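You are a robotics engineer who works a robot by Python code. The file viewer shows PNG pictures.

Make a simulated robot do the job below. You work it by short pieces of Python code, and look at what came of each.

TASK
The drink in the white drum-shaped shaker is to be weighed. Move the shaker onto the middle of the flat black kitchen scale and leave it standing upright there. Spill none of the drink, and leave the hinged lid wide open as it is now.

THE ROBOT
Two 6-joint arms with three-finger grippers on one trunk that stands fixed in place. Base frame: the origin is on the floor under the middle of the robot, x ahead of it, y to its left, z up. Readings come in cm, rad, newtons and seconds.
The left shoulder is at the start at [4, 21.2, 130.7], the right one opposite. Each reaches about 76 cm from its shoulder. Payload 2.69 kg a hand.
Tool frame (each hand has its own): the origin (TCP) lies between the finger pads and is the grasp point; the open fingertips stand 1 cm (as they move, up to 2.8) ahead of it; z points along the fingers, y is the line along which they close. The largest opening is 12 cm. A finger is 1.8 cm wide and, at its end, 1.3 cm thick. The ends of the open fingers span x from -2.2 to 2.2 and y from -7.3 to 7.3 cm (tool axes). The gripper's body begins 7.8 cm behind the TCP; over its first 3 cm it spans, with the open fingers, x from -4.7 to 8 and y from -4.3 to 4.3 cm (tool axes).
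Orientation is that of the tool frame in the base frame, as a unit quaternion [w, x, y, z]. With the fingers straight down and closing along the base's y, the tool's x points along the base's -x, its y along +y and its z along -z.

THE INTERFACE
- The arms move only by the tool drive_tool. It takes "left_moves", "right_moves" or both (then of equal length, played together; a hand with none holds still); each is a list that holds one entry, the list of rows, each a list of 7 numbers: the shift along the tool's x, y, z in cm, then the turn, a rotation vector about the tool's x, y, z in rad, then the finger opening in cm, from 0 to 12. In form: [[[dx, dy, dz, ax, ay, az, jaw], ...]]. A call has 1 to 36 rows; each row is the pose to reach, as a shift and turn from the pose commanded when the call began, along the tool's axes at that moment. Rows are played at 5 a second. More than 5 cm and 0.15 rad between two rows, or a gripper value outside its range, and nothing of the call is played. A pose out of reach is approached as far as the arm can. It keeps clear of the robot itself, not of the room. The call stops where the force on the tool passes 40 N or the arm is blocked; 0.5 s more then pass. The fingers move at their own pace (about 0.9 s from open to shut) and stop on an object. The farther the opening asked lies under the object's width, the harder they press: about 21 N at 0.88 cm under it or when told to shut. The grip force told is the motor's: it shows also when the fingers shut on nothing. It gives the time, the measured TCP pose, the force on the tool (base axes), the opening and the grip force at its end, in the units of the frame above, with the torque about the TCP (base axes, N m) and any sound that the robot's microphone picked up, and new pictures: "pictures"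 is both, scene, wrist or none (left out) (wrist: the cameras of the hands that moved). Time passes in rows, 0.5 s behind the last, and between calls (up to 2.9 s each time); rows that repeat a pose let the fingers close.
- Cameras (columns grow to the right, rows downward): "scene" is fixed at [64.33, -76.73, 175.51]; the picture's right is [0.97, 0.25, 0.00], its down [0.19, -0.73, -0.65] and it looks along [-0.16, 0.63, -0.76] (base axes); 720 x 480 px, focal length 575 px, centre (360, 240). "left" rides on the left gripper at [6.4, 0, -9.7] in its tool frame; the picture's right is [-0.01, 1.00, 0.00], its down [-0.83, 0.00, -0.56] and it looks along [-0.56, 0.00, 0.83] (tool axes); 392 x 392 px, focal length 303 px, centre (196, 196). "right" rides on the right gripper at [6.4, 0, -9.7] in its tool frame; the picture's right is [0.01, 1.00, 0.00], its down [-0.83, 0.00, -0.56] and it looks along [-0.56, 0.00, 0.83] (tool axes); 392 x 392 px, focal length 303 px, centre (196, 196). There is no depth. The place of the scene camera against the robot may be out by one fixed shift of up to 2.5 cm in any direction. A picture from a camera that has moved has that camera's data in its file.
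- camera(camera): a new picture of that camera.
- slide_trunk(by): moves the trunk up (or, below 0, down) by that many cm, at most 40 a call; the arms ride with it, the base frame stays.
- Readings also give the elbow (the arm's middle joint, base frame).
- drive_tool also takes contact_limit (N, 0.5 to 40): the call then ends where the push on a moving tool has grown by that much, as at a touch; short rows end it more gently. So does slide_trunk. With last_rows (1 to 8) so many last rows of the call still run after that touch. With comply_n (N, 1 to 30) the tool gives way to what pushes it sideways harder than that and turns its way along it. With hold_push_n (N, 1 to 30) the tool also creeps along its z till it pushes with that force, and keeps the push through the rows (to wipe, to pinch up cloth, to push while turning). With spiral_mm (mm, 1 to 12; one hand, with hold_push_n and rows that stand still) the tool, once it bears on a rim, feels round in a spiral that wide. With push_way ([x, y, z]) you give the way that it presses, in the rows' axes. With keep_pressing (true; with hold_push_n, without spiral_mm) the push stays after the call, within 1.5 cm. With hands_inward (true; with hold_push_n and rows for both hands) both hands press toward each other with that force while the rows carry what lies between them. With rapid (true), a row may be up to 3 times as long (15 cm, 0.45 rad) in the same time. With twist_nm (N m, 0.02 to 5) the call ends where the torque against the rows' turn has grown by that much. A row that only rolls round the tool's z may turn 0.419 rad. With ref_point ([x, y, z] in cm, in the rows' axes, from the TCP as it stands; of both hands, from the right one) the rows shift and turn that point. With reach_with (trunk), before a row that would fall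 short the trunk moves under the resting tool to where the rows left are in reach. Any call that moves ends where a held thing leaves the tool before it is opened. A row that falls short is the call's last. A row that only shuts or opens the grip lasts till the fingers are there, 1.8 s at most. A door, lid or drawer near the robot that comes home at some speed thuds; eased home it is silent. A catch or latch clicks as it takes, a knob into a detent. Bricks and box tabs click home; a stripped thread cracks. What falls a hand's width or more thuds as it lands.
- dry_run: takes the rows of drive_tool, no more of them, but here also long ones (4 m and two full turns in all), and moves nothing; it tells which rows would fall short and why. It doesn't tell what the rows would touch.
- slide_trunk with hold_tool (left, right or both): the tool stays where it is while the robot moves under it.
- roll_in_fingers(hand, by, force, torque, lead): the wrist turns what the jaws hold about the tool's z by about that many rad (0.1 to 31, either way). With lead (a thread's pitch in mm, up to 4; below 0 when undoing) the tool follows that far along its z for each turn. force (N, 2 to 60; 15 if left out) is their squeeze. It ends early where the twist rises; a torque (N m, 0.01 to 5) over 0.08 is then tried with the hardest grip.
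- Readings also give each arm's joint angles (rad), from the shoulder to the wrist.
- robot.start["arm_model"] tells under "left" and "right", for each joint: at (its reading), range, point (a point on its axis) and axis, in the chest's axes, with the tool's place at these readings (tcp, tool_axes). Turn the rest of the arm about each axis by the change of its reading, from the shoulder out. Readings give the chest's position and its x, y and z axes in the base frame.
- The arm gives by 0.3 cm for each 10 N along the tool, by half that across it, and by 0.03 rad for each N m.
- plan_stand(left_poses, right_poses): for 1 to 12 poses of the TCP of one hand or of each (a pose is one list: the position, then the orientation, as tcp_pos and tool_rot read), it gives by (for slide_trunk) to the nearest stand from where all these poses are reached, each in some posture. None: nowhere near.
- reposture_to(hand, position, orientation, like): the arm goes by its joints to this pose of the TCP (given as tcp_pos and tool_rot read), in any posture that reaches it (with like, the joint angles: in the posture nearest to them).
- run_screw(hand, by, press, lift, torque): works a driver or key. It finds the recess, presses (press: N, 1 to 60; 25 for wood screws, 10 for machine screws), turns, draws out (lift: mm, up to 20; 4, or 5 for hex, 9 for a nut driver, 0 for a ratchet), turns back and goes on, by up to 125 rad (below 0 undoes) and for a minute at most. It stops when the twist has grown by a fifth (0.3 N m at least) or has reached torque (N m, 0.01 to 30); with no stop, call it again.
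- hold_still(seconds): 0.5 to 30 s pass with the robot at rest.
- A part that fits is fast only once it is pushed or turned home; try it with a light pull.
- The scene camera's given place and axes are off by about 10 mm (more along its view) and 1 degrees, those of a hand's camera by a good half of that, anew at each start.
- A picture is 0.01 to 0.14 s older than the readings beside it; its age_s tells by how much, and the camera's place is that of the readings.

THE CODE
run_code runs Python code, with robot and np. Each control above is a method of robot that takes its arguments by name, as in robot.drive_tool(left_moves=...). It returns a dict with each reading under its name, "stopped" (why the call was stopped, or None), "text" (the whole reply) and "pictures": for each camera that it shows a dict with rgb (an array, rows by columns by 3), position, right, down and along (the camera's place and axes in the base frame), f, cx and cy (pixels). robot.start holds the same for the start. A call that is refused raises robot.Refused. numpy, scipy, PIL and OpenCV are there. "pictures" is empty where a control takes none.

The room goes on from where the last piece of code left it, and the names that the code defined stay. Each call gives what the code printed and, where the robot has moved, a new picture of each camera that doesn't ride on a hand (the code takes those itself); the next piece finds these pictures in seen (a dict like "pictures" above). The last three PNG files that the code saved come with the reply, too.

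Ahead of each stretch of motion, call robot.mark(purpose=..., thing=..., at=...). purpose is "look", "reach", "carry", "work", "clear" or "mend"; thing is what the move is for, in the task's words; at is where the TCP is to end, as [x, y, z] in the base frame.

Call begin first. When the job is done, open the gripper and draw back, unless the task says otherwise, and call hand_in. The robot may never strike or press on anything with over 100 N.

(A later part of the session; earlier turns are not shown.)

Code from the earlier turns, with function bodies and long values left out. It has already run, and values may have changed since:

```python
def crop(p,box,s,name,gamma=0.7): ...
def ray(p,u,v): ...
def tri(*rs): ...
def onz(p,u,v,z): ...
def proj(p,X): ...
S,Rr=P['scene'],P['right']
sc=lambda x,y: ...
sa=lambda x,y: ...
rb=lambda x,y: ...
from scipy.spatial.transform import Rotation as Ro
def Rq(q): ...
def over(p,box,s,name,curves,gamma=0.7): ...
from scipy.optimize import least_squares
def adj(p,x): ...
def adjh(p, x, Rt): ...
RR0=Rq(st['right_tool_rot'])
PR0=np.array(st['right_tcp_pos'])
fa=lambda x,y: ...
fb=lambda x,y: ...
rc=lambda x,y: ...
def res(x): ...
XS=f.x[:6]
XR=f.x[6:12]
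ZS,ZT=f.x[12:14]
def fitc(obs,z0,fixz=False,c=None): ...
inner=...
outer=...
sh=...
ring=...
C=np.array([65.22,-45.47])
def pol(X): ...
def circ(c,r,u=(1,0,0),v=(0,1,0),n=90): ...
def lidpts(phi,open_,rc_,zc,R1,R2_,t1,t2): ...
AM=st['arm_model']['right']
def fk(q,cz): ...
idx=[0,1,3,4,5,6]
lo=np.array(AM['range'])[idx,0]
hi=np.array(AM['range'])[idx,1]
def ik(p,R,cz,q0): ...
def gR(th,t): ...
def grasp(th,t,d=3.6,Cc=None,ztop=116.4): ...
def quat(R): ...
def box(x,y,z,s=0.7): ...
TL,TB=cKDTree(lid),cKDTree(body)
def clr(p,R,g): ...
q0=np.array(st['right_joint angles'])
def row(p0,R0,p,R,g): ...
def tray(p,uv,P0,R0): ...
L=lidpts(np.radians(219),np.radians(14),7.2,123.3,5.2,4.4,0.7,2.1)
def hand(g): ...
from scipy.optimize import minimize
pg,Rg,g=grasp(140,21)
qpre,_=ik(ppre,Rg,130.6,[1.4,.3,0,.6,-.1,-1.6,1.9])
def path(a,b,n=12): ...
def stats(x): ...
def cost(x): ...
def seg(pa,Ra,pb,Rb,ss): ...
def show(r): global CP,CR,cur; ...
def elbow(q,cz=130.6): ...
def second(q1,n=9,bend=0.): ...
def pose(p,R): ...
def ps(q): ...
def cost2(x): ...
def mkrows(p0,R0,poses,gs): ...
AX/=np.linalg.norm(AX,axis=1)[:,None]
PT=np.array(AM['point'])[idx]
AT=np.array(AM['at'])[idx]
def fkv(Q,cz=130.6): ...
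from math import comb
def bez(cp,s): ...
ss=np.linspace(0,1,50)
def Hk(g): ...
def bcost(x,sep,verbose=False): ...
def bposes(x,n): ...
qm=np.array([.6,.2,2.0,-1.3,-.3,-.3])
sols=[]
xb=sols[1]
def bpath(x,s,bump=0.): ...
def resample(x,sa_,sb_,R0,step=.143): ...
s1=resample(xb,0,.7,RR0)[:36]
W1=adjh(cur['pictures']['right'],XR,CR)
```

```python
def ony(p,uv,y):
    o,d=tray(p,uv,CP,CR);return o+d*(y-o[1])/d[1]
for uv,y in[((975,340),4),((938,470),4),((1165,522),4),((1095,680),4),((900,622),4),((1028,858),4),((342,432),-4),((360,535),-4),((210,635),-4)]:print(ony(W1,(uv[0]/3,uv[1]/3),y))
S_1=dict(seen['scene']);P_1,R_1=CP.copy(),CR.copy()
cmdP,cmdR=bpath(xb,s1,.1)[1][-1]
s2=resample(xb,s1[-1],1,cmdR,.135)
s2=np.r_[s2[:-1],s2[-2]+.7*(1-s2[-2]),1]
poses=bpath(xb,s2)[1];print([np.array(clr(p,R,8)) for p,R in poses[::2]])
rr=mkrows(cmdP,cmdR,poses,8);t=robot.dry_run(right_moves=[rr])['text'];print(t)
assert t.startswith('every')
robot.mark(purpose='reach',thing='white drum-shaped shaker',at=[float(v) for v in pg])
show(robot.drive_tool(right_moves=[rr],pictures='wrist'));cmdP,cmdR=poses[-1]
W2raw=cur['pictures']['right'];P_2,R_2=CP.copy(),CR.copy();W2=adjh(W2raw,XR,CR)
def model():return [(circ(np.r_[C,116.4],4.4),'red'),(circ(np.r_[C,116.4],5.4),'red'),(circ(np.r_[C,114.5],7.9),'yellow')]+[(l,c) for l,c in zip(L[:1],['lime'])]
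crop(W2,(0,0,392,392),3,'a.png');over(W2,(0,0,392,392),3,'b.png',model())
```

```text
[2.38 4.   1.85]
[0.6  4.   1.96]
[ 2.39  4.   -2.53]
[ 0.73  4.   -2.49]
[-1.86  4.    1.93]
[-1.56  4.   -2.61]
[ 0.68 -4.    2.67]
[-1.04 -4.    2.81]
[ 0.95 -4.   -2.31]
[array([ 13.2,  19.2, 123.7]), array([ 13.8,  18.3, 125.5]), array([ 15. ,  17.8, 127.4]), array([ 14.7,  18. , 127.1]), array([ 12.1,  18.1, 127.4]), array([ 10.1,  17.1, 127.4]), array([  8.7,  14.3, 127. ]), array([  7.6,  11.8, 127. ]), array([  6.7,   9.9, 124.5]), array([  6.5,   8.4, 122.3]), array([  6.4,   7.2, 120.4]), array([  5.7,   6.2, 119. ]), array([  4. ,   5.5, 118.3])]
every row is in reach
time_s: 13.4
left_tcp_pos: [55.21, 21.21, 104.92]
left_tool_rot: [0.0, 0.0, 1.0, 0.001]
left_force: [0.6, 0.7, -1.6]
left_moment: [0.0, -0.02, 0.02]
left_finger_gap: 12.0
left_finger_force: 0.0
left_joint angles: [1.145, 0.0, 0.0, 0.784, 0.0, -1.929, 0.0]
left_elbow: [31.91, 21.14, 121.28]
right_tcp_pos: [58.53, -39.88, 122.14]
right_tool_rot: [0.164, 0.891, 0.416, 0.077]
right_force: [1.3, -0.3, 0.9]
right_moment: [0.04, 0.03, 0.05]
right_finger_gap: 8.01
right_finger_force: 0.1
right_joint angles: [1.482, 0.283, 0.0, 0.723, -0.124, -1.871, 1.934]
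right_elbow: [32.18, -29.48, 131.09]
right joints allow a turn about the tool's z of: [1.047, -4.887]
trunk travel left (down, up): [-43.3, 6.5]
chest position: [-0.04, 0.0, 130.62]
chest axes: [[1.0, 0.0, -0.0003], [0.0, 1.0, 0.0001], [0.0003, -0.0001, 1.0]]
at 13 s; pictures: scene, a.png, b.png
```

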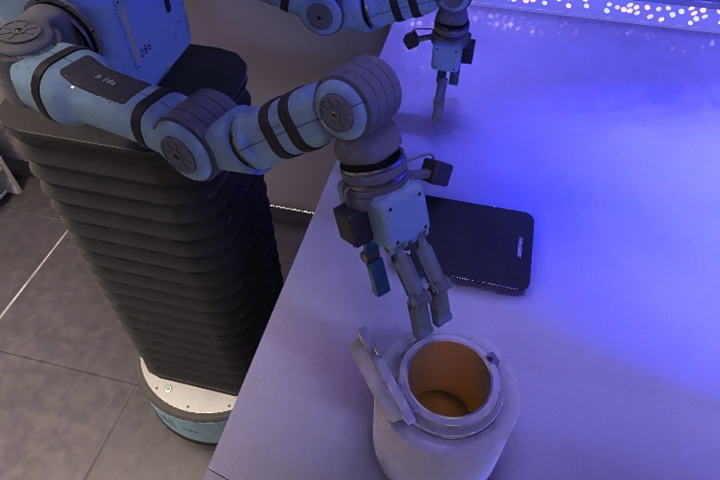

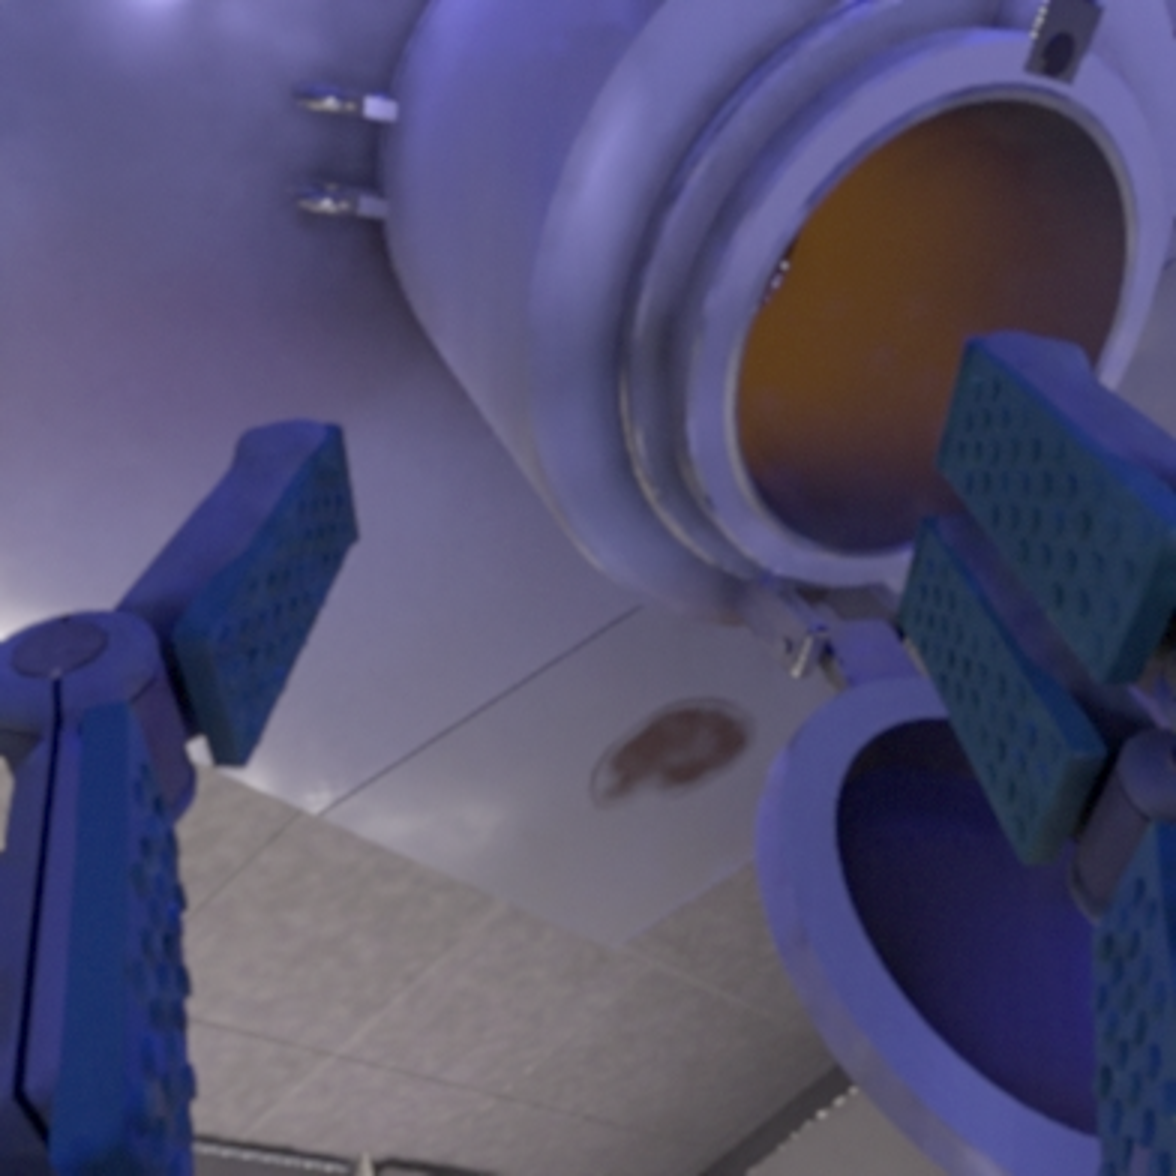

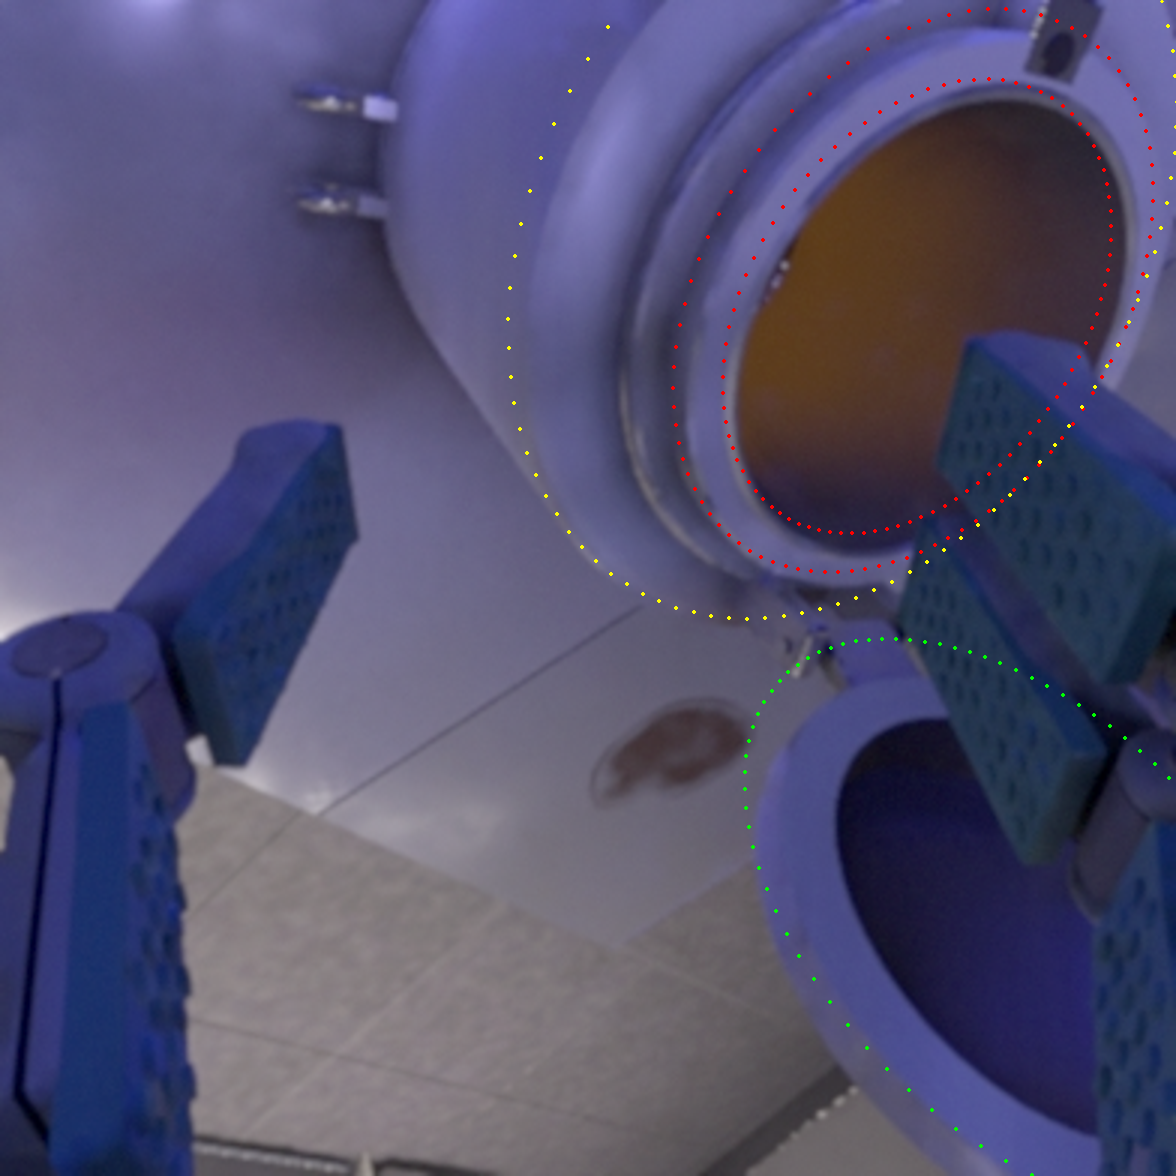

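```python
w=lambda x,y:(x/3,y/3)
w_in=[w(*q) for q in[(737,400),(752,315),(800,228),(870,152),(940,112),(1010,101),(1080,128),(1120,195),(1126,270),(1105,350),(752,490),(800,538),(860,553),(905,547)]]
w_out=[w(*q) for q in[(690,400),(705,300),(760,200),(830,120),(900,68),(980,40),(1120,85),(1160,160),(1162,270),(1125,375),(712,510),(770,568),(850,588)]]
w_ring=[w(*q) for q in[(618,380),(632,280),(675,180),(740,90),(820,12),(628,460),(670,535),(720,570)]]
sil=[('w',w(*q)) for q in[(415,315),(470,400),(530,487)]]+[('r',rb(*q)) for q in[(400,240),(330,405),(250,590),(864,300),(850,500),(835,680)]]+[('s',sa(*q)) for q in[(192,560),(190,640),(895,590),(835,720),(770,865)]]
w_sh=[w(*q) for q in[(530,350),(542,230),(590,110),(660,5),(545,480),(600,568),(660,606)]]
w_bot=[w(*q) for q in[(383,200),(387,120),(405,50),(430,5),(392,265)]]
k8=[((.9,-4),(342,428)),((-.9,-4),(358,537)),((2.2,4),(970,342)),((.4,4),(937,466)),((-.4,4),(925,522)),((-2.2,4),(898,622))]
def res3(x):
    s=adj(S,x[:6]);r=adjh(Rr,x[6:12],RR0);wv=adj(adjh(W2raw,x[6:12],R_2),x[27:33]);o=list(res(x[:16]))
    c=x[16:18];zt,ri,ro,zr,rr_,rb_,zsh,rsh,tip=x[18:27];cam={'s':s,'r':r,'w':wv}
    def cc(obs,wobs,z,rad,sg):
        for p,uv in obs:o.append((np.linalg.norm(onz(s if p is S2o else r,*uv,z)[:2]-c)-rad)/(sg*(1 if p is S2o else 2)))
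        for uv in wobs:o.append((np.linalg.norm(onz(wv,*uv,z)[:2]-c)-rad)/sg)
    cc(inner,w_in,zt-.1,ri,.08);cc(outer,w_out,zt,ro,.1);cc(ring,w_ring,zr,rr_,.1);cc(sh,w_sh,zsh,rsh,.15)
    for k,uv in sil:
        oo,d=ray(cam[k],*uv);v=c-oo[:2];o.append((abs(v[0]*d[1]-v[1]*d[0])/np.hypot(*d[:2])-rb_)/.1)
    w0=adjh(W2raw,x[6:12],R_2)
    for (a,b),uv in k8:o+=list((proj(w0,P_2+R_2@[a,b,tip])[0]-w(*uv))/2)
    o+=list(x[27:30]/.15)+list(x[30:33]/.004)
    return np.array(o)
S2o=inner[0][0]
x0=np.r_[XS,XR,ZS,ZT,37.8,0,C,116.4,4.4,5.4,114.9,6.1,7.9,114.5,7.9,2.35,np.zeros(6)]
f3=least_squares(res3,x0,loss='soft_l1');x=f3.x;print(x[:16],'\n',x[16:27],x[27:],f3.cost);print(f3.fun[-18:])
S3=adj(S,x[:6]);XR3=x[6:12];R3=adjh(Rr,XR3,RR0);W3=adj(adjh(W2raw,XR3,R_2),x[27:33]);C3=x[16:18]
print('bottom',[round(np.linalg.norm(onz(W3,*uv,x[13]+1)[:2]-C3),2) for uv in w_bot])
print('table corner',tri(ray(W3,*w(315,815)),ray(S3,417/2,937/2),ray(R3,50/3,383/3)))
print('knobs',tri(ray(W3,*w(325,203)),ray(R3,*rb(815,170))),tri(ray(W3,*w(328,101)),ray(R3,*rb(868,215))))
cv=[(circ(np.r_[C3,x[18]],x[19]),'red'),(circ(np.r_[C3,x[18]],x[20]),'red')]+[(circ(np.r_[C3,x[18]-dd],x[23],n=180),col) for dd,col in[(2,'yellow'),(3,'lime'),(4,'cyan')]]
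over(W3,(120,0,392,240),4,'a.png',cv);over(S3,(335,305,545,480),5,'b.png',cv);over(R3,(0,220,200,392),5,'c.png',cv)
```

```text
[ -1.16   0.64  -2.2   -0.     0.01  -0.    -0.38  -0.73   0.67   0.01
  -0.01  -0.01 101.73  99.88  37.81  -0.  ] 
 [ 64.99 -45.6  116.75   4.41   5.35 115.18   6.14   7.97 114.71   7.82
   1.84] [-0.01  0.   -0.11  0.   -0.   -0.  ] 42.18262068104338
[-1.9  -0.4  -1.51  1.04 -0.74 -0.74 -0.77  0.54 -0.95 -0.16 -0.82  0.51
 -0.04  0.   -0.7   0.35 -0.03 -0.01]
bottom [np.float64(7.98), np.float64(8.02), np.float64(8.12), np.float64(8.11), np.float64(8.05)]
table corner (array([ 38.04, -56.33,  99.82]), [0.05, 0.04, 0.04])
knobs (array([ 57.84, -39.  , 101.37]), [0.0, 0.0]) (array([ 59.88, -37.35, 101.3 ]), [0.05, 0.05])
at 13 s; pictures: a.png, b.png, c.png
```

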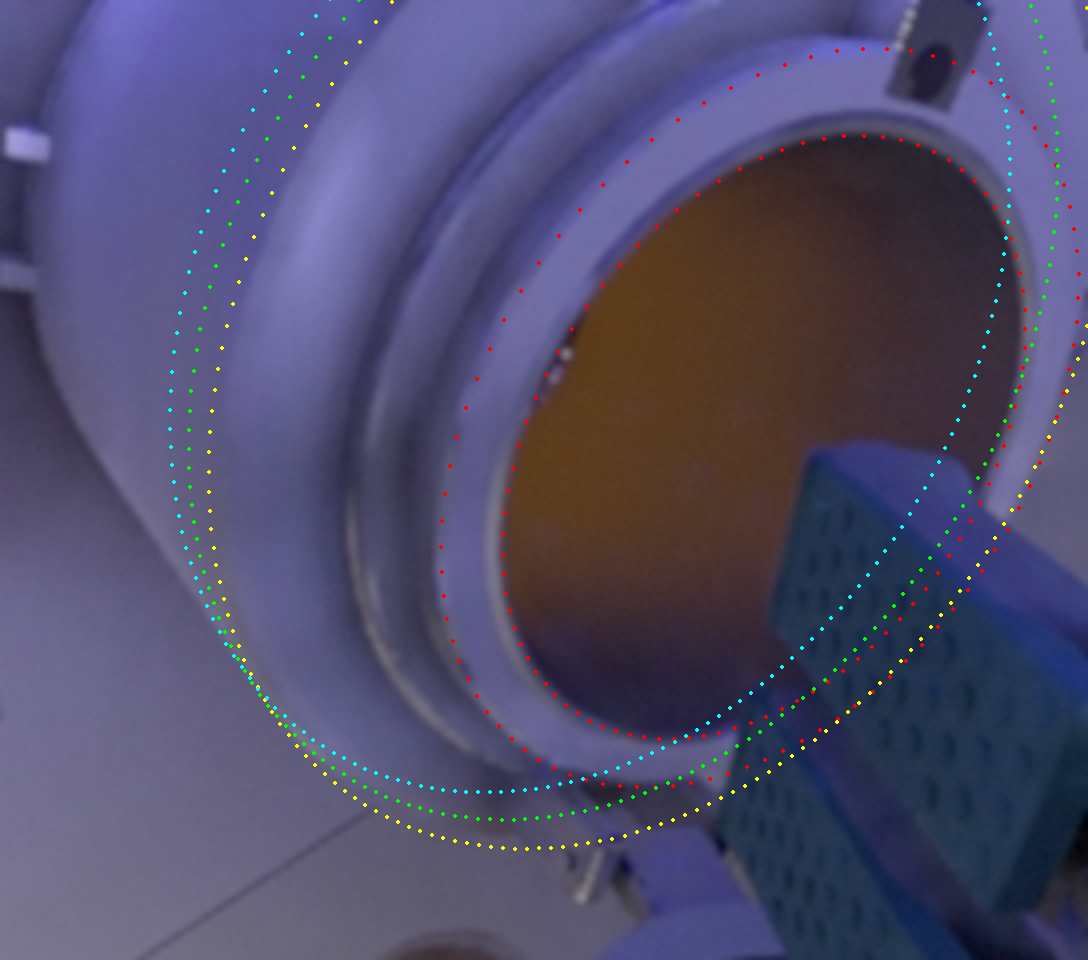

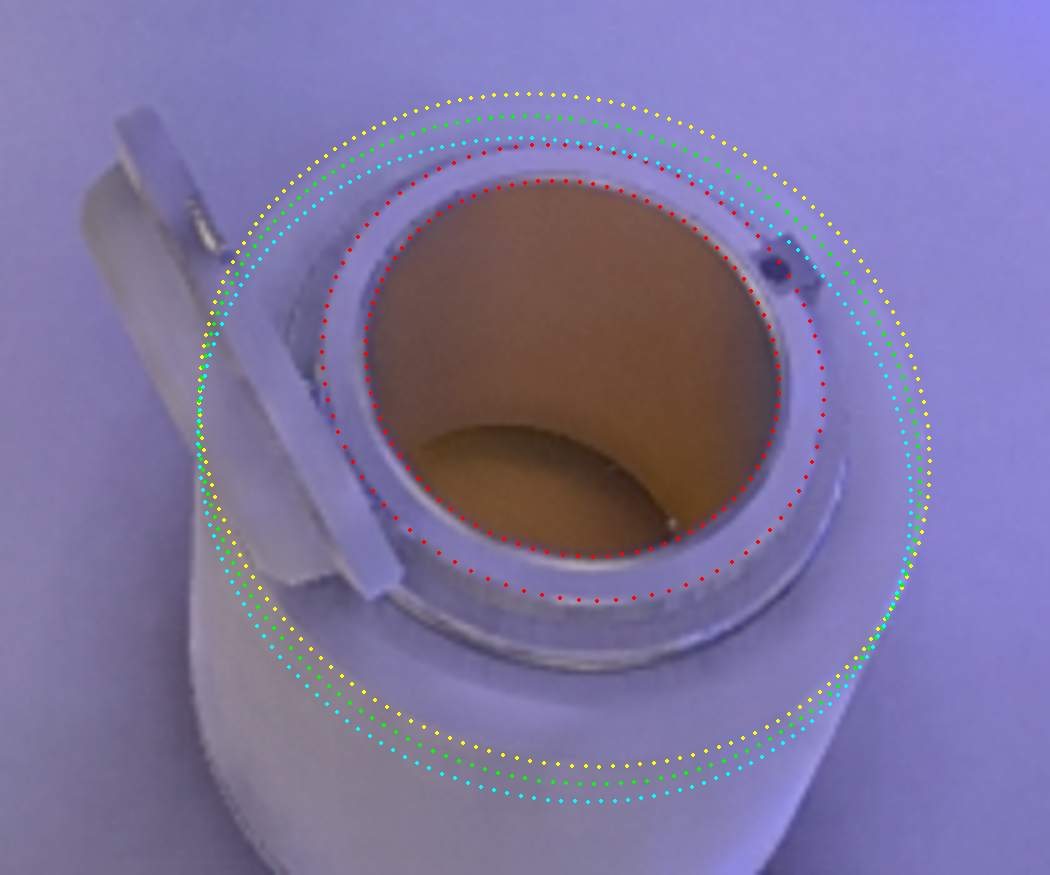

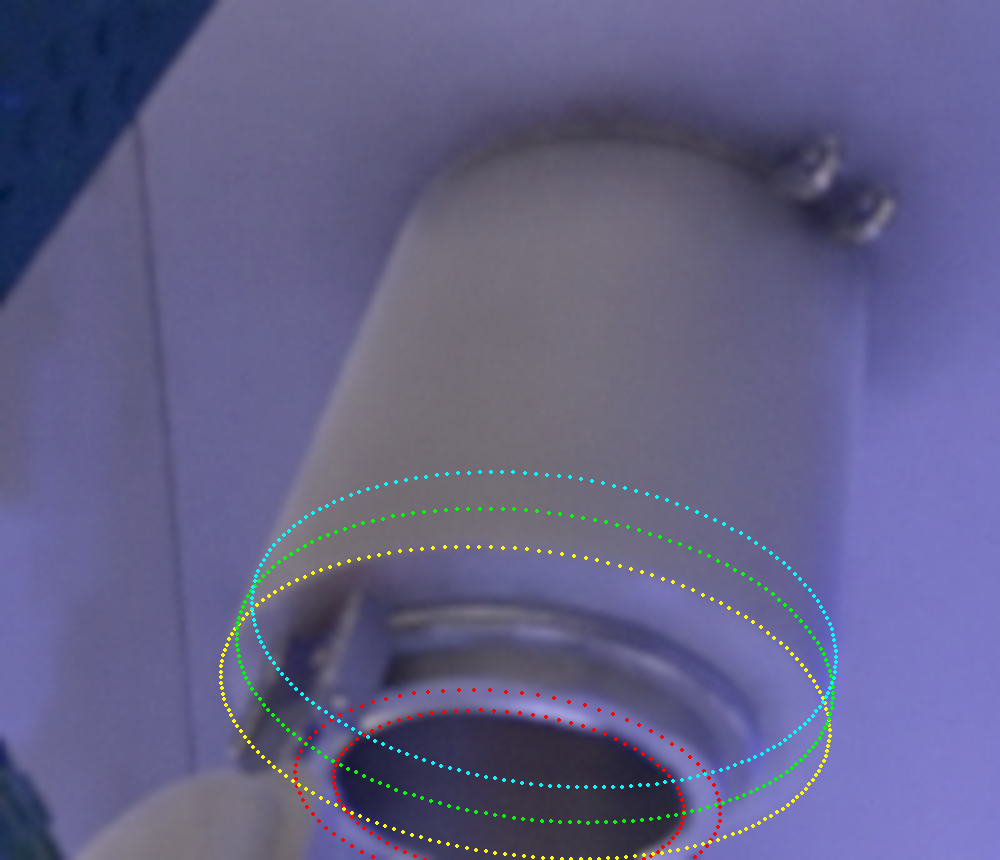

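```python
C=C3.copy();ZTOP=x[18];ZT=x[13];ZS=x[12];RB=x[23]
def grasp(th,t,d=3.7):
    R,e=gR(th,t);gap=(RB-3.82)*np.cos(np.radians(t))+d*np.sin(np.radians(t))
    return np.r_[C,ZTOP-d]+RB*e-2.15*R[:,2]+gap/2*R[:,1],R,gap
pg,Rg,gap=grasp(140,19.5);print(pg,gap,ik(pg,Rg,130.6,qpre),np.linalg.norm(pg-22.04*Rg[:,2]-[4.03,-21.2,130.6]))
poses=seg(cmdP,cmdR,pg,Rg,[.15,.35,.55,.75,.9,1]);rr=mkrows(cmdP,cmdR,poses,[8,8,8,7.5,7,7]);print(np.array(rr))
t=robot.dry_run(right_moves=[rr])['text'];print(t);assert t.startswith('every')
robot.mark(purpose='reach',thing='white drum-shaped shaker',at=[float(v) for v in pg])
show(robot.drive_tool(right_moves=[rr],pictures='wrist',contact_limit=8));cmdP,cmdR=poses[-1]
W4=adjh(cur['pictures']['right'],XR3,CR)
over(W4,(0,0,392,392),3,'a.png',cv)
Sx=adj(robot.camera(camera='scene')['pictures']['scene'],x[:6]);XS3=x[:6].copy();crop(Sx,(320,200,560,480),4,'b.png')
```

```text
[ 60.2  -41.58 115.93] 5.148681488877425 (array([ 1.52,  0.3 ,  0.  ,  0.36, -0.12, -1.57,  1.95]), np.float64(3.1741923368731434e-14)) 53.24793336989194
[[-0.05 -0.01  1.03  0.   -0.   -0.    8.  ]
 [-0.11 -0.03  2.41  0.01 -0.   -0.    8.  ]
 [-0.17 -0.04  3.79  0.01 -0.   -0.    8.  ]
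 [-0.23 -0.06  5.17  0.02 -0.   -0.    7.5 ]
 [-0.28 -0.07  6.21  0.02 -0.   -0.    7.  ]
 [-0.31 -0.08  6.9   0.03 -0.   -0.    7.  ]]
every row is in reach
time_s: 16.6
left_tcp_pos: [55.21, 21.21, 104.92]
left_tool_rot: [0.0, 0.0, 1.0, 0.001]
left_force: [1.0, -0.2, 0.3]
left_moment: [0.0, -0.01, 0.0]
left_finger_gap: 12.0
left_finger_force: 0.1
left_joint angles: [1.145, 0.0, 0.0, 0.784, 0.0, -1.929, 0.0]
left_elbow: [31.91, 21.14, 121.28]
right_tcp_pos: [60.19, -41.37, 115.76]
right_tool_rot: [0.153, 0.893, 0.417, 0.073]
right_force: [0.2, -0.5, 0.0]
right_moment: [-0.02, 0.0, -0.02]
right_finger_gap: 7.0
right_finger_force: 0.1
right_joint angles: [1.482, 0.304, 0.0, 0.435, -0.101, -1.604, 1.95]
right_elbow: [32.09, -30.22, 131.1]
right joints allow a turn about the tool's z of: [1.047, -4.887]
trunk travel left (down, up): [-43.3, 6.5]
chest position: [-0.04, 0.0, 130.62]
chest axes: [[1.0, 0.0, -0.0003], [0.0, 1.0, 0.0001], [0.0003, -0.0001, 1.0]]
at 17 s; pictures: scene, a.png, b.png
```

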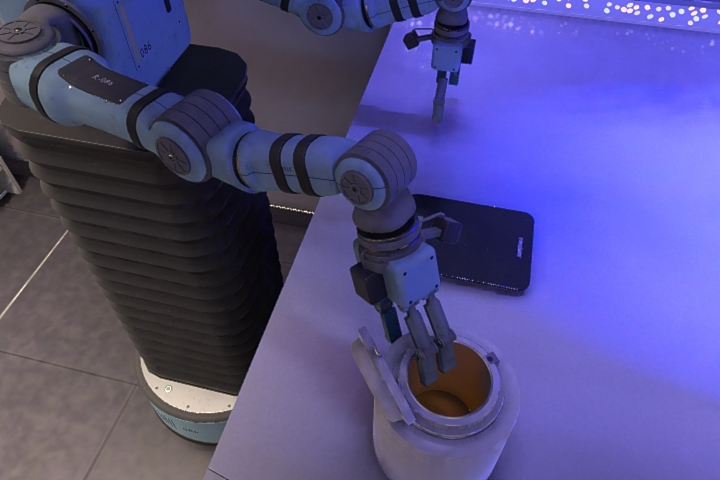

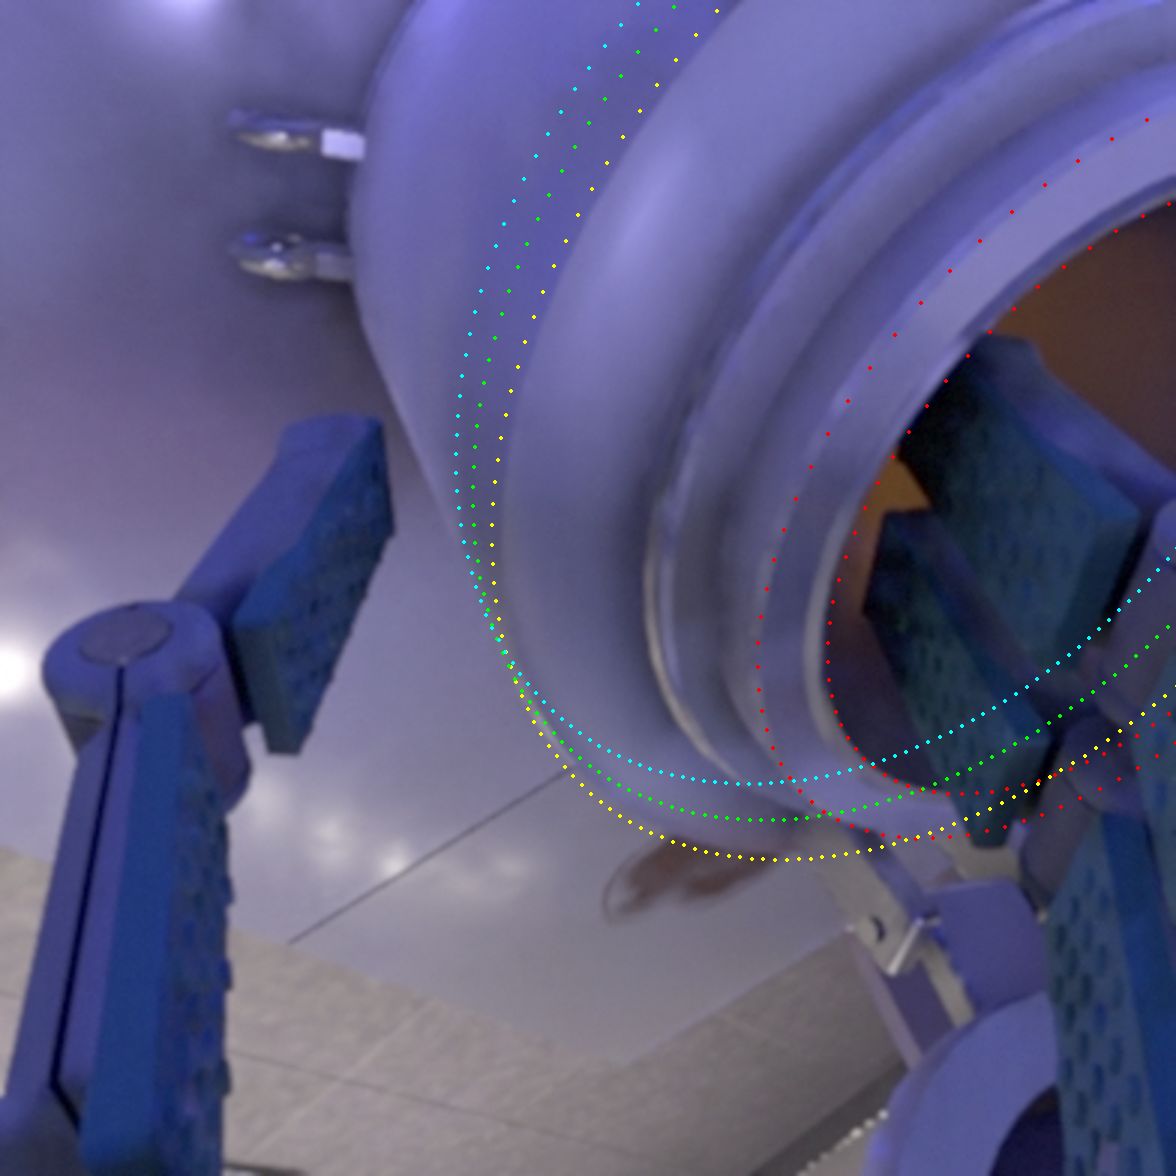

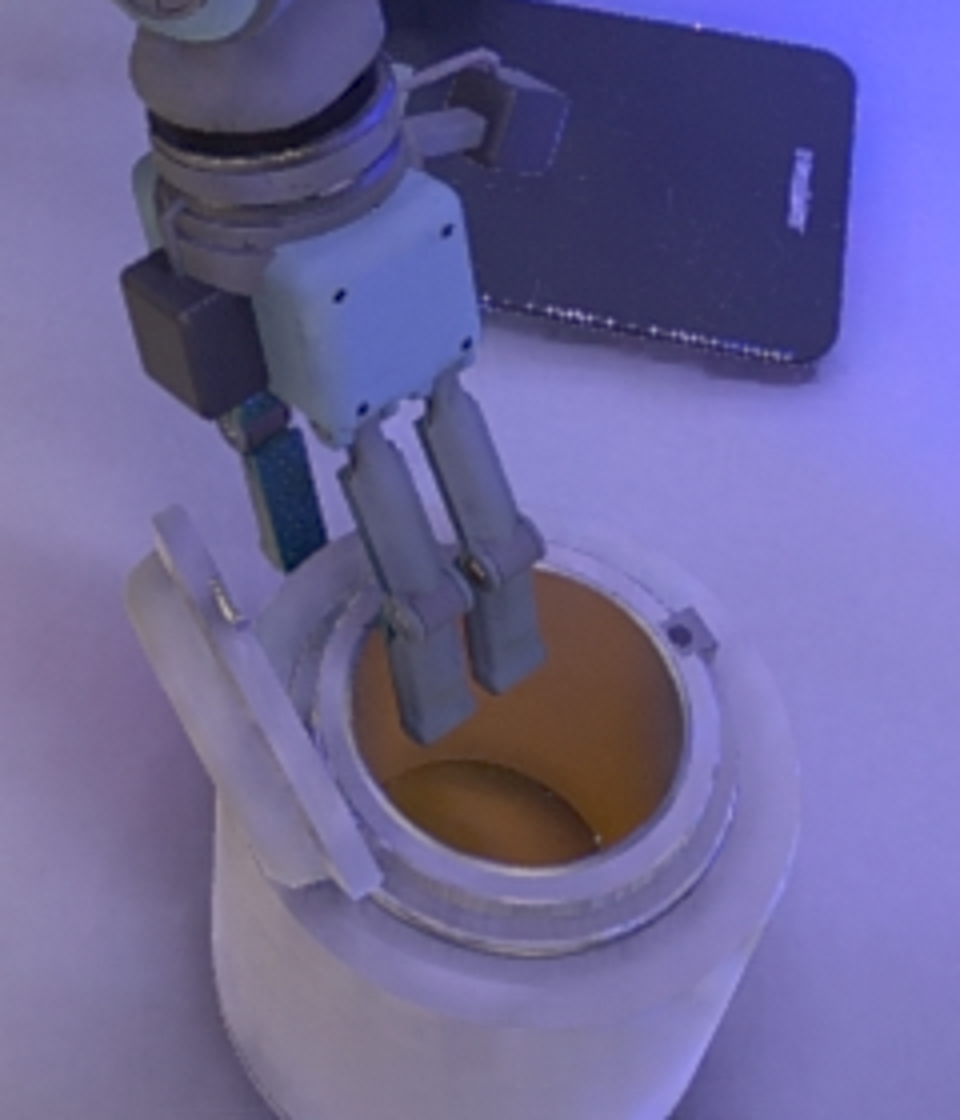

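```python
S_pre=Sx;P_4,R_4=CP.copy(),CR.copy()
robot.mark(purpose='reach',thing='white drum-shaped shaker',at=[float(v) for v in pg])
show(robot.drive_tool(right_moves=[[[0,0,0,0,0,0,g] for g in(6,5.2,4.4,3.2)]],pictures='wrist'))
def views(cvs=None,bx=(320,200,560,480)):
    global Wc,Sc
    Wc=adjh(cur['pictures']['right'],XR3,CR);Sc=adj(robot.camera(camera='scene')['pictures']['scene'],XS3)
    over(Wc,(0,0,392,392),3,'a.png',cvs or []);over(Sc,bx,4,'b.png',cvs or [])
views(cv[:3])
```

```text
time_s: 18.4
left_tcp_pos: [55.22, 21.21, 104.91]
left_tool_rot: [0.0, 0.0, 1.0, 0.001]
left_force: [-0.1, 0.1, 0.6]
left_mean force: [0.06, -0.01, -0.26]
left_moment: [-0.01, 0.0, 0.04]
left_finger_gap: 12.0
left_finger_force: 0.0
left_joint angles: [1.145, 0.0, 0.0, 0.784, 0.0, -1.929, 0.0]
left_elbow: [31.91, 21.14, 121.28]
right_tcp_pos: [60.22, -41.47, 115.94]
right_tool_rot: [0.147, 0.894, 0.417, 0.071]
right_force: [3.5, -0.9, 3.1]
right_mean force: [1.26, -1.01, 1.21]
right_moment: [0.2, 0.26, 0.03]
right_finger_gap: 5.33
right_finger_force: 18.6
right_joint angles: [1.511, 0.304, 0.0, 0.382, -0.103, -1.588, 1.951]
right_elbow: [32.21, -29.92, 131.77]
right joints allow a turn about the tool's z of: [1.047, -4.887]
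trunk travel left (down, up): [-43.3, 6.5]
chest position: [-0.02, -0.01, 130.62]
chest axes: [[1.0, 0.0001, -0.0004], [-0.0001, 1.0, 0.0002], [0.0004, -0.0002, 1.0]]
at 18 s; pictures: scene, a.png, b.png
```

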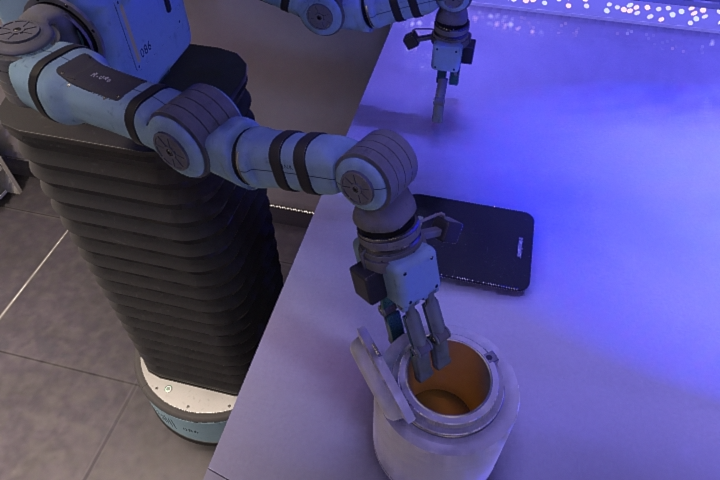

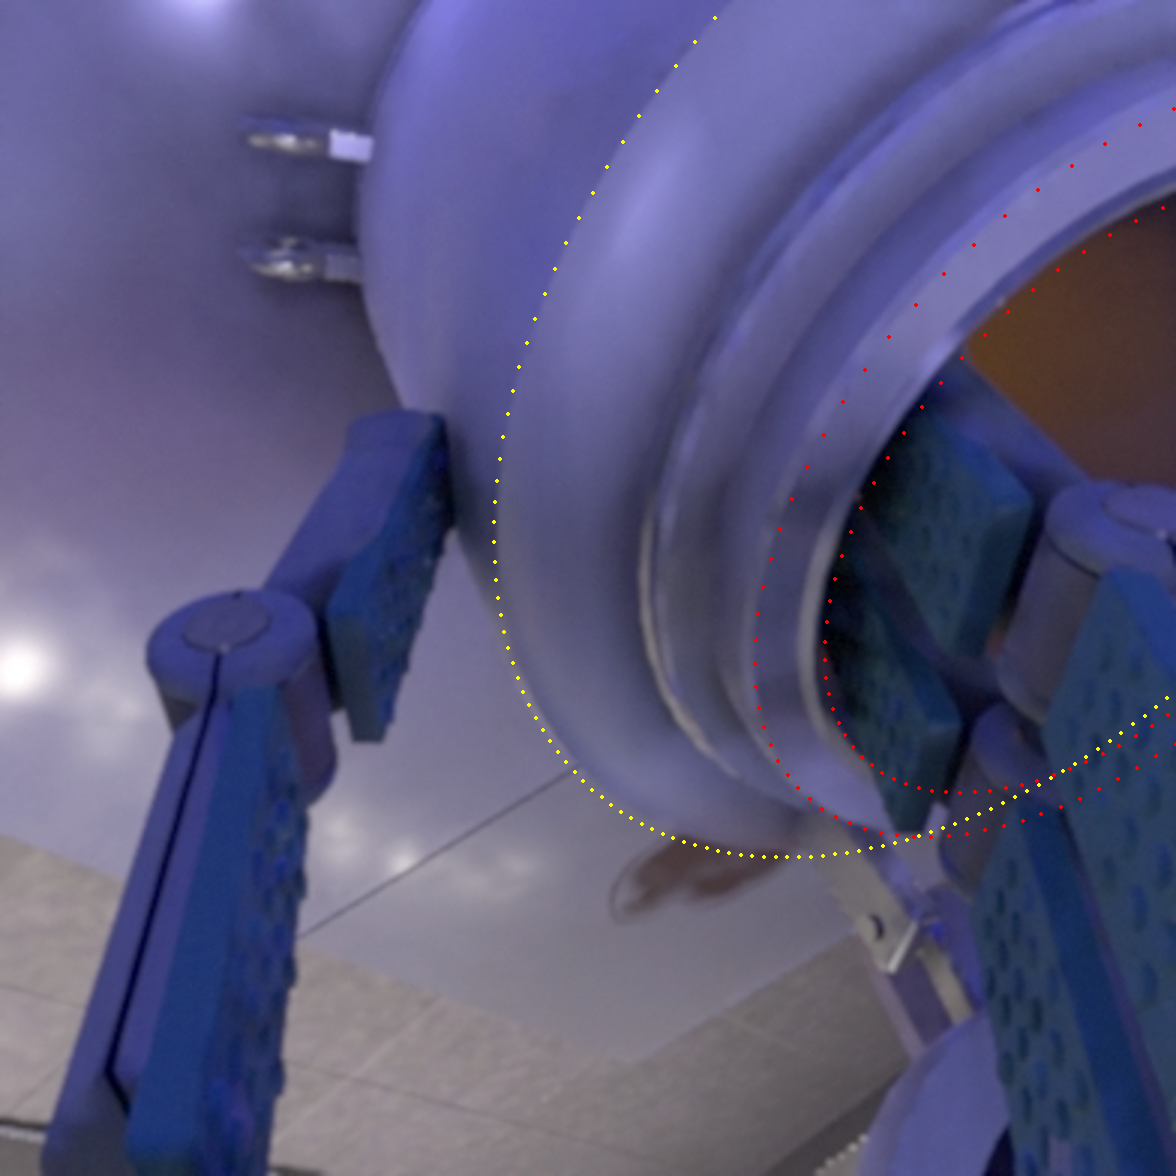

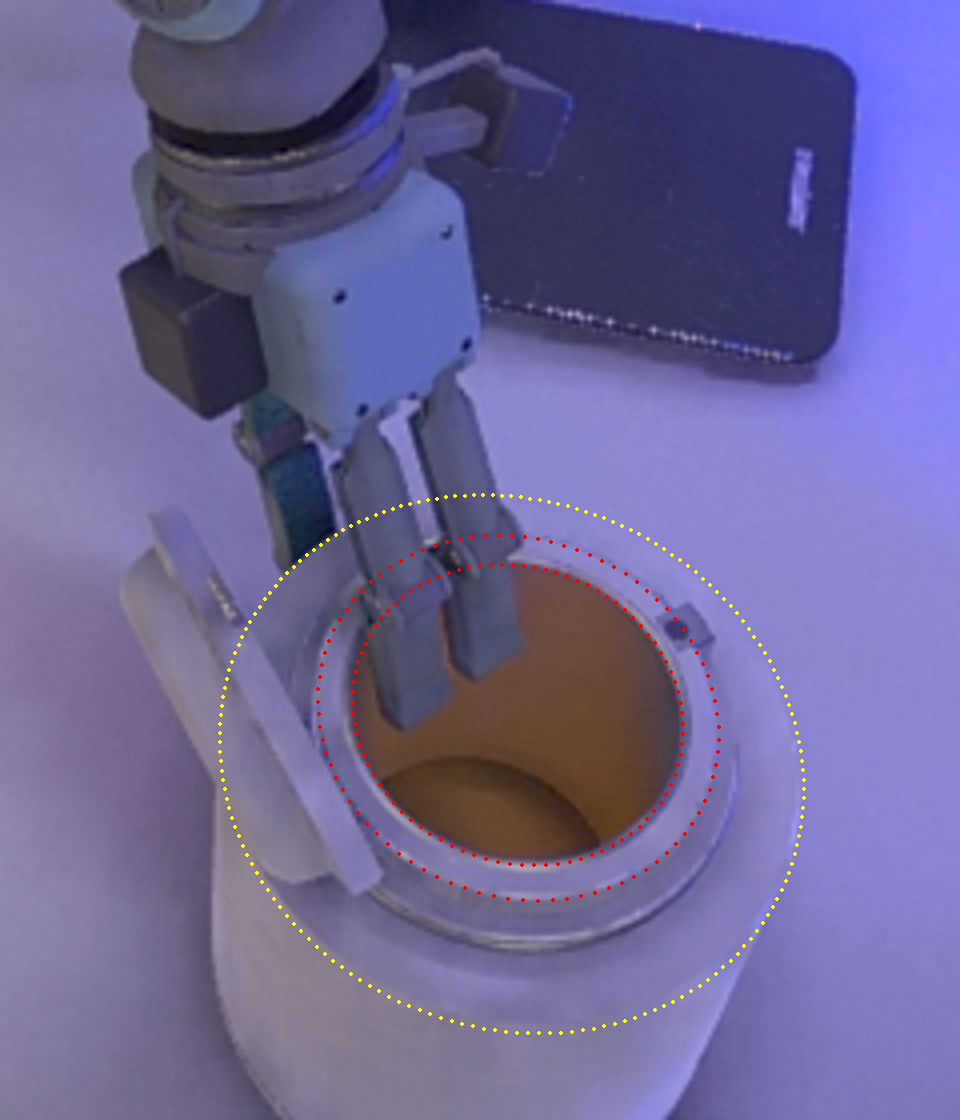

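```python
poses=[(pg+np.array(d),Rg) for d in[(-.15,.05,.4),(-.35,.12,1.1),(-.7,.3,2.1),(-1.1,.6,3.2),(-1.5,1.0,4.1),(-1.8,1.4,4.6)]]
print([round(np.linalg.norm(p-22.04*R[:,2]-[4.03,-21.2,130.6]),2) for p,R in poses])
rr=mkrows(cmdP,cmdR,poses,3.2);t=robot.dry_run(right_moves=[rr])['text'];print(t);assert t.startswith('every')
# scale centre from the first pictures
ea=[onz(S3,*sc(*q),ZS) for q in[(300,88),(600,137),(880,186)]];eb=[onz(S3,*sc(*q),ZS) for q in[(200,532),(540,594),(820,650)]]
ec=[onz(S3,*sc(*q),ZS) for q in[(180,150),(140,305),(105,440)]];ed=[onz(S3,*sc(*q),ZS) for q in[(954,280),(943,430),(930,590)]]
print(np.array(ea),np.array(eb),np.array(ec),np.array(ed))
SCc=np.array([(np.mean(ec,0)[0]+np.mean(ed,0)[0])/2,(np.mean(ea,0)[1]+np.mean(eb,0)[1])/2]);print('scale centre',SCc,ZS)
robot.mark(purpose='carry',thing='white drum-shaped shaker',at=[float(v) for v in pg+np.r_[SCc-C,ZS-ZT]])
show(robot.drive_tool(right_moves=[rr],pictures='wrist'));cmdP,cmdR=poses[-1]
def held(P,R):return [((X-P_4)@R_4@R.T+P,c) for X,c in cv[:3]+[(circ(np.r_[C,ZT+1],RB),'lime'),(np.array([[57.84,-39,101.37],[59.88,-37.35,101.3]]),'red')]]
views(held(CP,CR))
```

```text
[np.float64(53.14), np.float64(53.02), np.float64(52.78), np.float64(52.5), np.float64(52.18), np.float64(51.89)]
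every row is in reach
[[ 56.21  -3.66 101.73]
 [ 64.97  -3.58 101.73]
 [ 72.94  -3.63 101.73]] [[ 56.51 -20.53 101.73]
 [ 65.41 -20.42 101.73]
 [ 72.55 -20.49 101.73]] [[ 53.29  -6.98 101.73]
 [ 53.38 -13.11 101.73]
 [ 53.44 -18.07 101.73]] [[ 75.18  -6.8  101.73]
 [ 75.18 -12.37 101.73]
 [ 75.15 -17.88 101.73]]
scale centre [ 64.27 -12.05] 101.73292426897471
time_s: 20.2
left_tcp_pos: [55.33, 21.11, 104.8]
left_tool_rot: [-0.001, 0.0, 1.0, 0.002]
left_force: [0.0, 0.2, -0.5]
left_moment: [0.02, -0.02, 0.0]
left_finger_gap: 12.0
left_finger_force: 0.0
left_joint angles: [1.147, 0.0, 0.0, 0.784, 0.0, -1.929, 0.0]
left_elbow: [31.75, 21.19, 121.01]
right_tcp_pos: [58.46, -40.19, 120.22]
right_tool_rot: [0.143, 0.895, 0.417, 0.067]
right_force: [-0.1, -0.1, -9.9]
right_moment: [0.45, 0.47, -0.04]
right_finger_gap: 5.09
right_finger_force: 20.9
right_joint angles: [1.475, 0.295, 0.0, 0.663, -0.099, -1.847, 1.941]
right_elbow: [32.29, -29.79, 130.89]
right joints allow a turn about the tool's z of: [1.047, -4.887]
trunk travel left (down, up): [-43.3, 6.5]
chest position: [0.19, -0.23, 130.68]
chest axes: [[1.0, 0.0, -0.002], [0.0, 1.0, 0.0013], [0.002, -0.0013, 1.0]]
at 20 s; pictures: scene, a.png, b.png
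```

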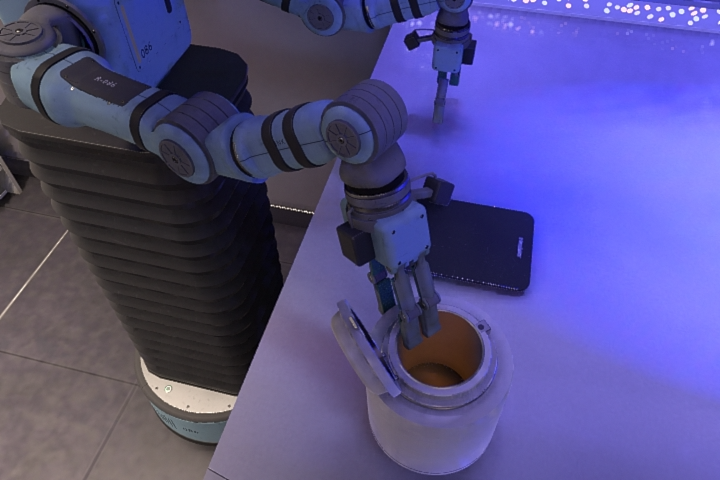

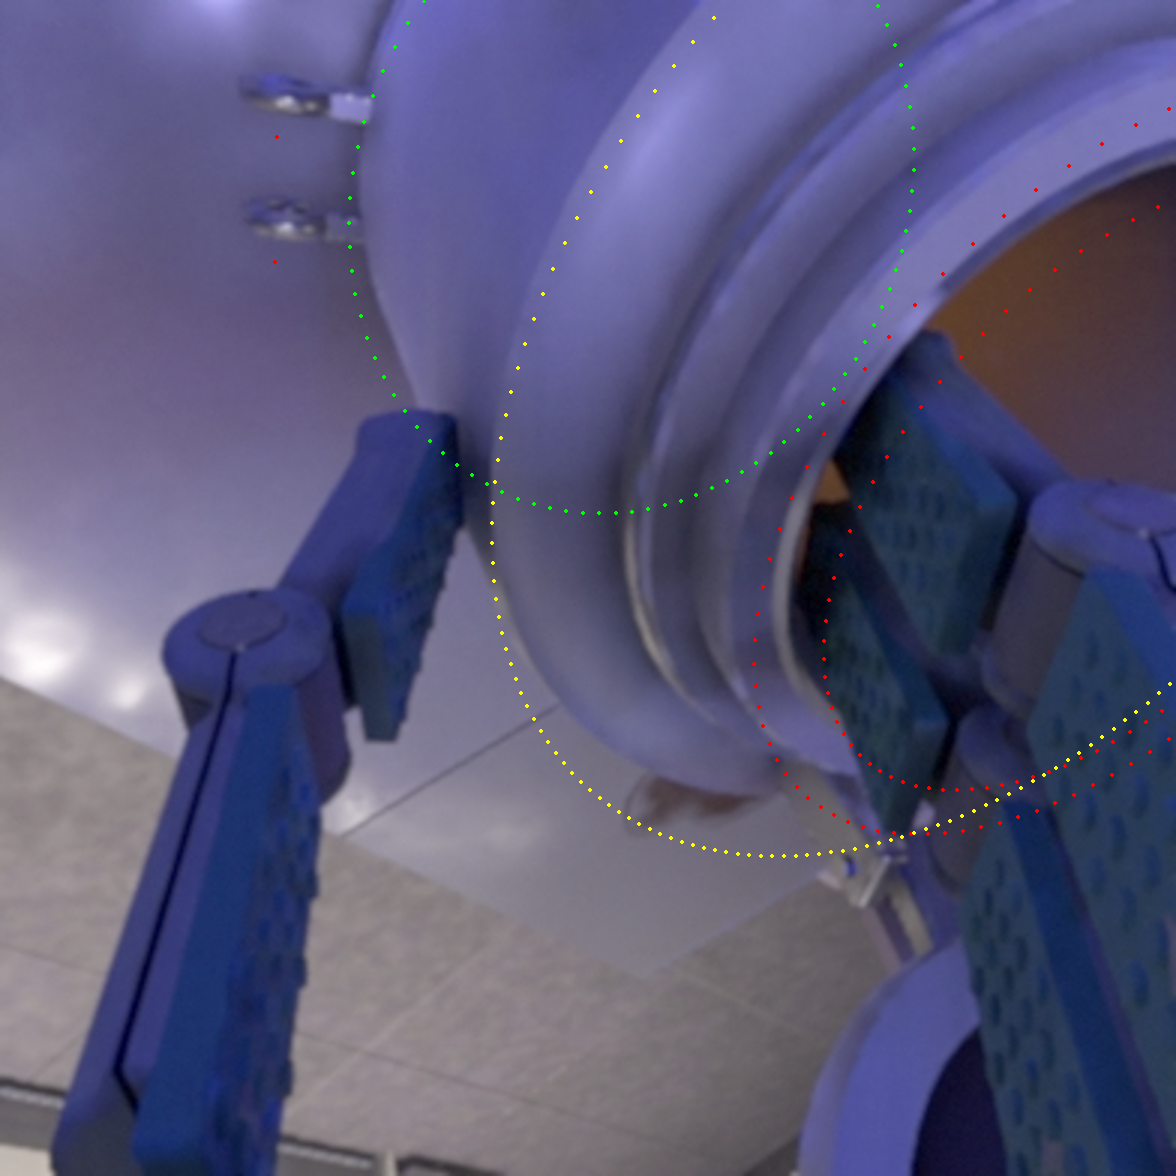

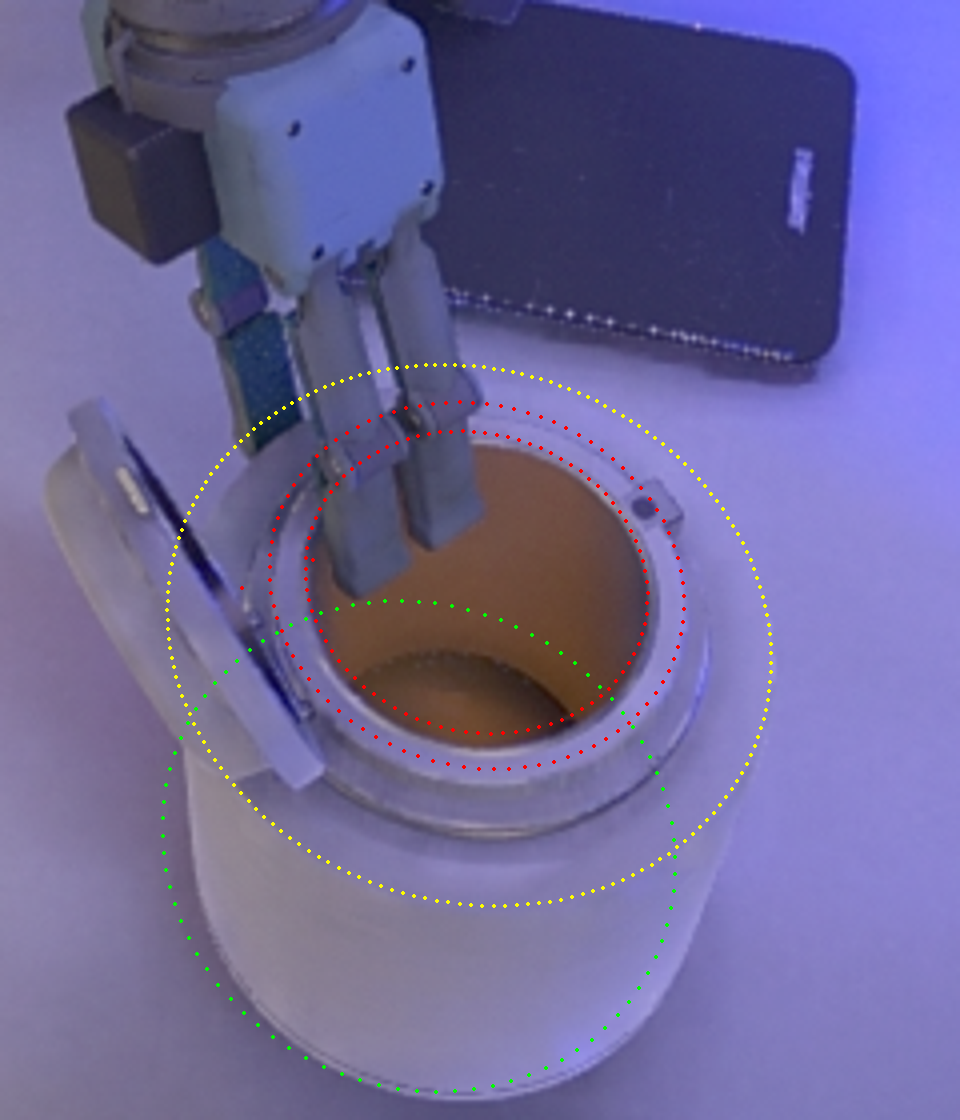

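```python
W5=Wc;S5=Sc;P_5,R_5=CP.copy(),CR.copy()
r=robot.camera(camera='right');print({k:v for k,v in r.items() if k not in('pictures',)})
W6=adjh(r['pictures']['right'],XR3,CR)
crop(W6,(0,0,392,392),3,'a.png')
import cv2
def track(Wa,Wb,pts,h=12,s=14):
    out=[]
    A=cv2.resize(Wa['rgb'],None,fx=3,fy=3,interpolation=cv2.INTER_CUBIC);B=cv2.resize(Wb['rgb'],None,fx=3,fy=3,interpolation=cv2.INTER_CUBIC)
    A=np.pad(A,((90,90),(90,90),(0,0)),'edge');B=np.pad(B,((90,90),(90,90),(0,0)),'edge')
    for u,v in pts:
        u+=90;v+=90;H=3*h;S_=3*s
        m=cv2.matchTemplate(B[v-H-S_:v+H+S_,u-H-S_:u+H+S_],A[v-H:v+H,u-H:u+H],cv2.TM_CCOEFF_NORMED);_,mx,_,l=cv2.minMaxLoc(m);out.append((l[0]-S_,l[1]-S_,round(mx,2)))
    return out
TP=[(310,100),(310,222),(868,880),(650,630)]
print(track(W5,W6,TP))
```

```text
{'stopped': None, 'text': 'taken', 'taken': ''}
[(0, 0, 1.0), (0, 0, 1.0), (0, 0, 1.0), (0, 0, 1.0)]
at 20 s; pictures: a.png
```

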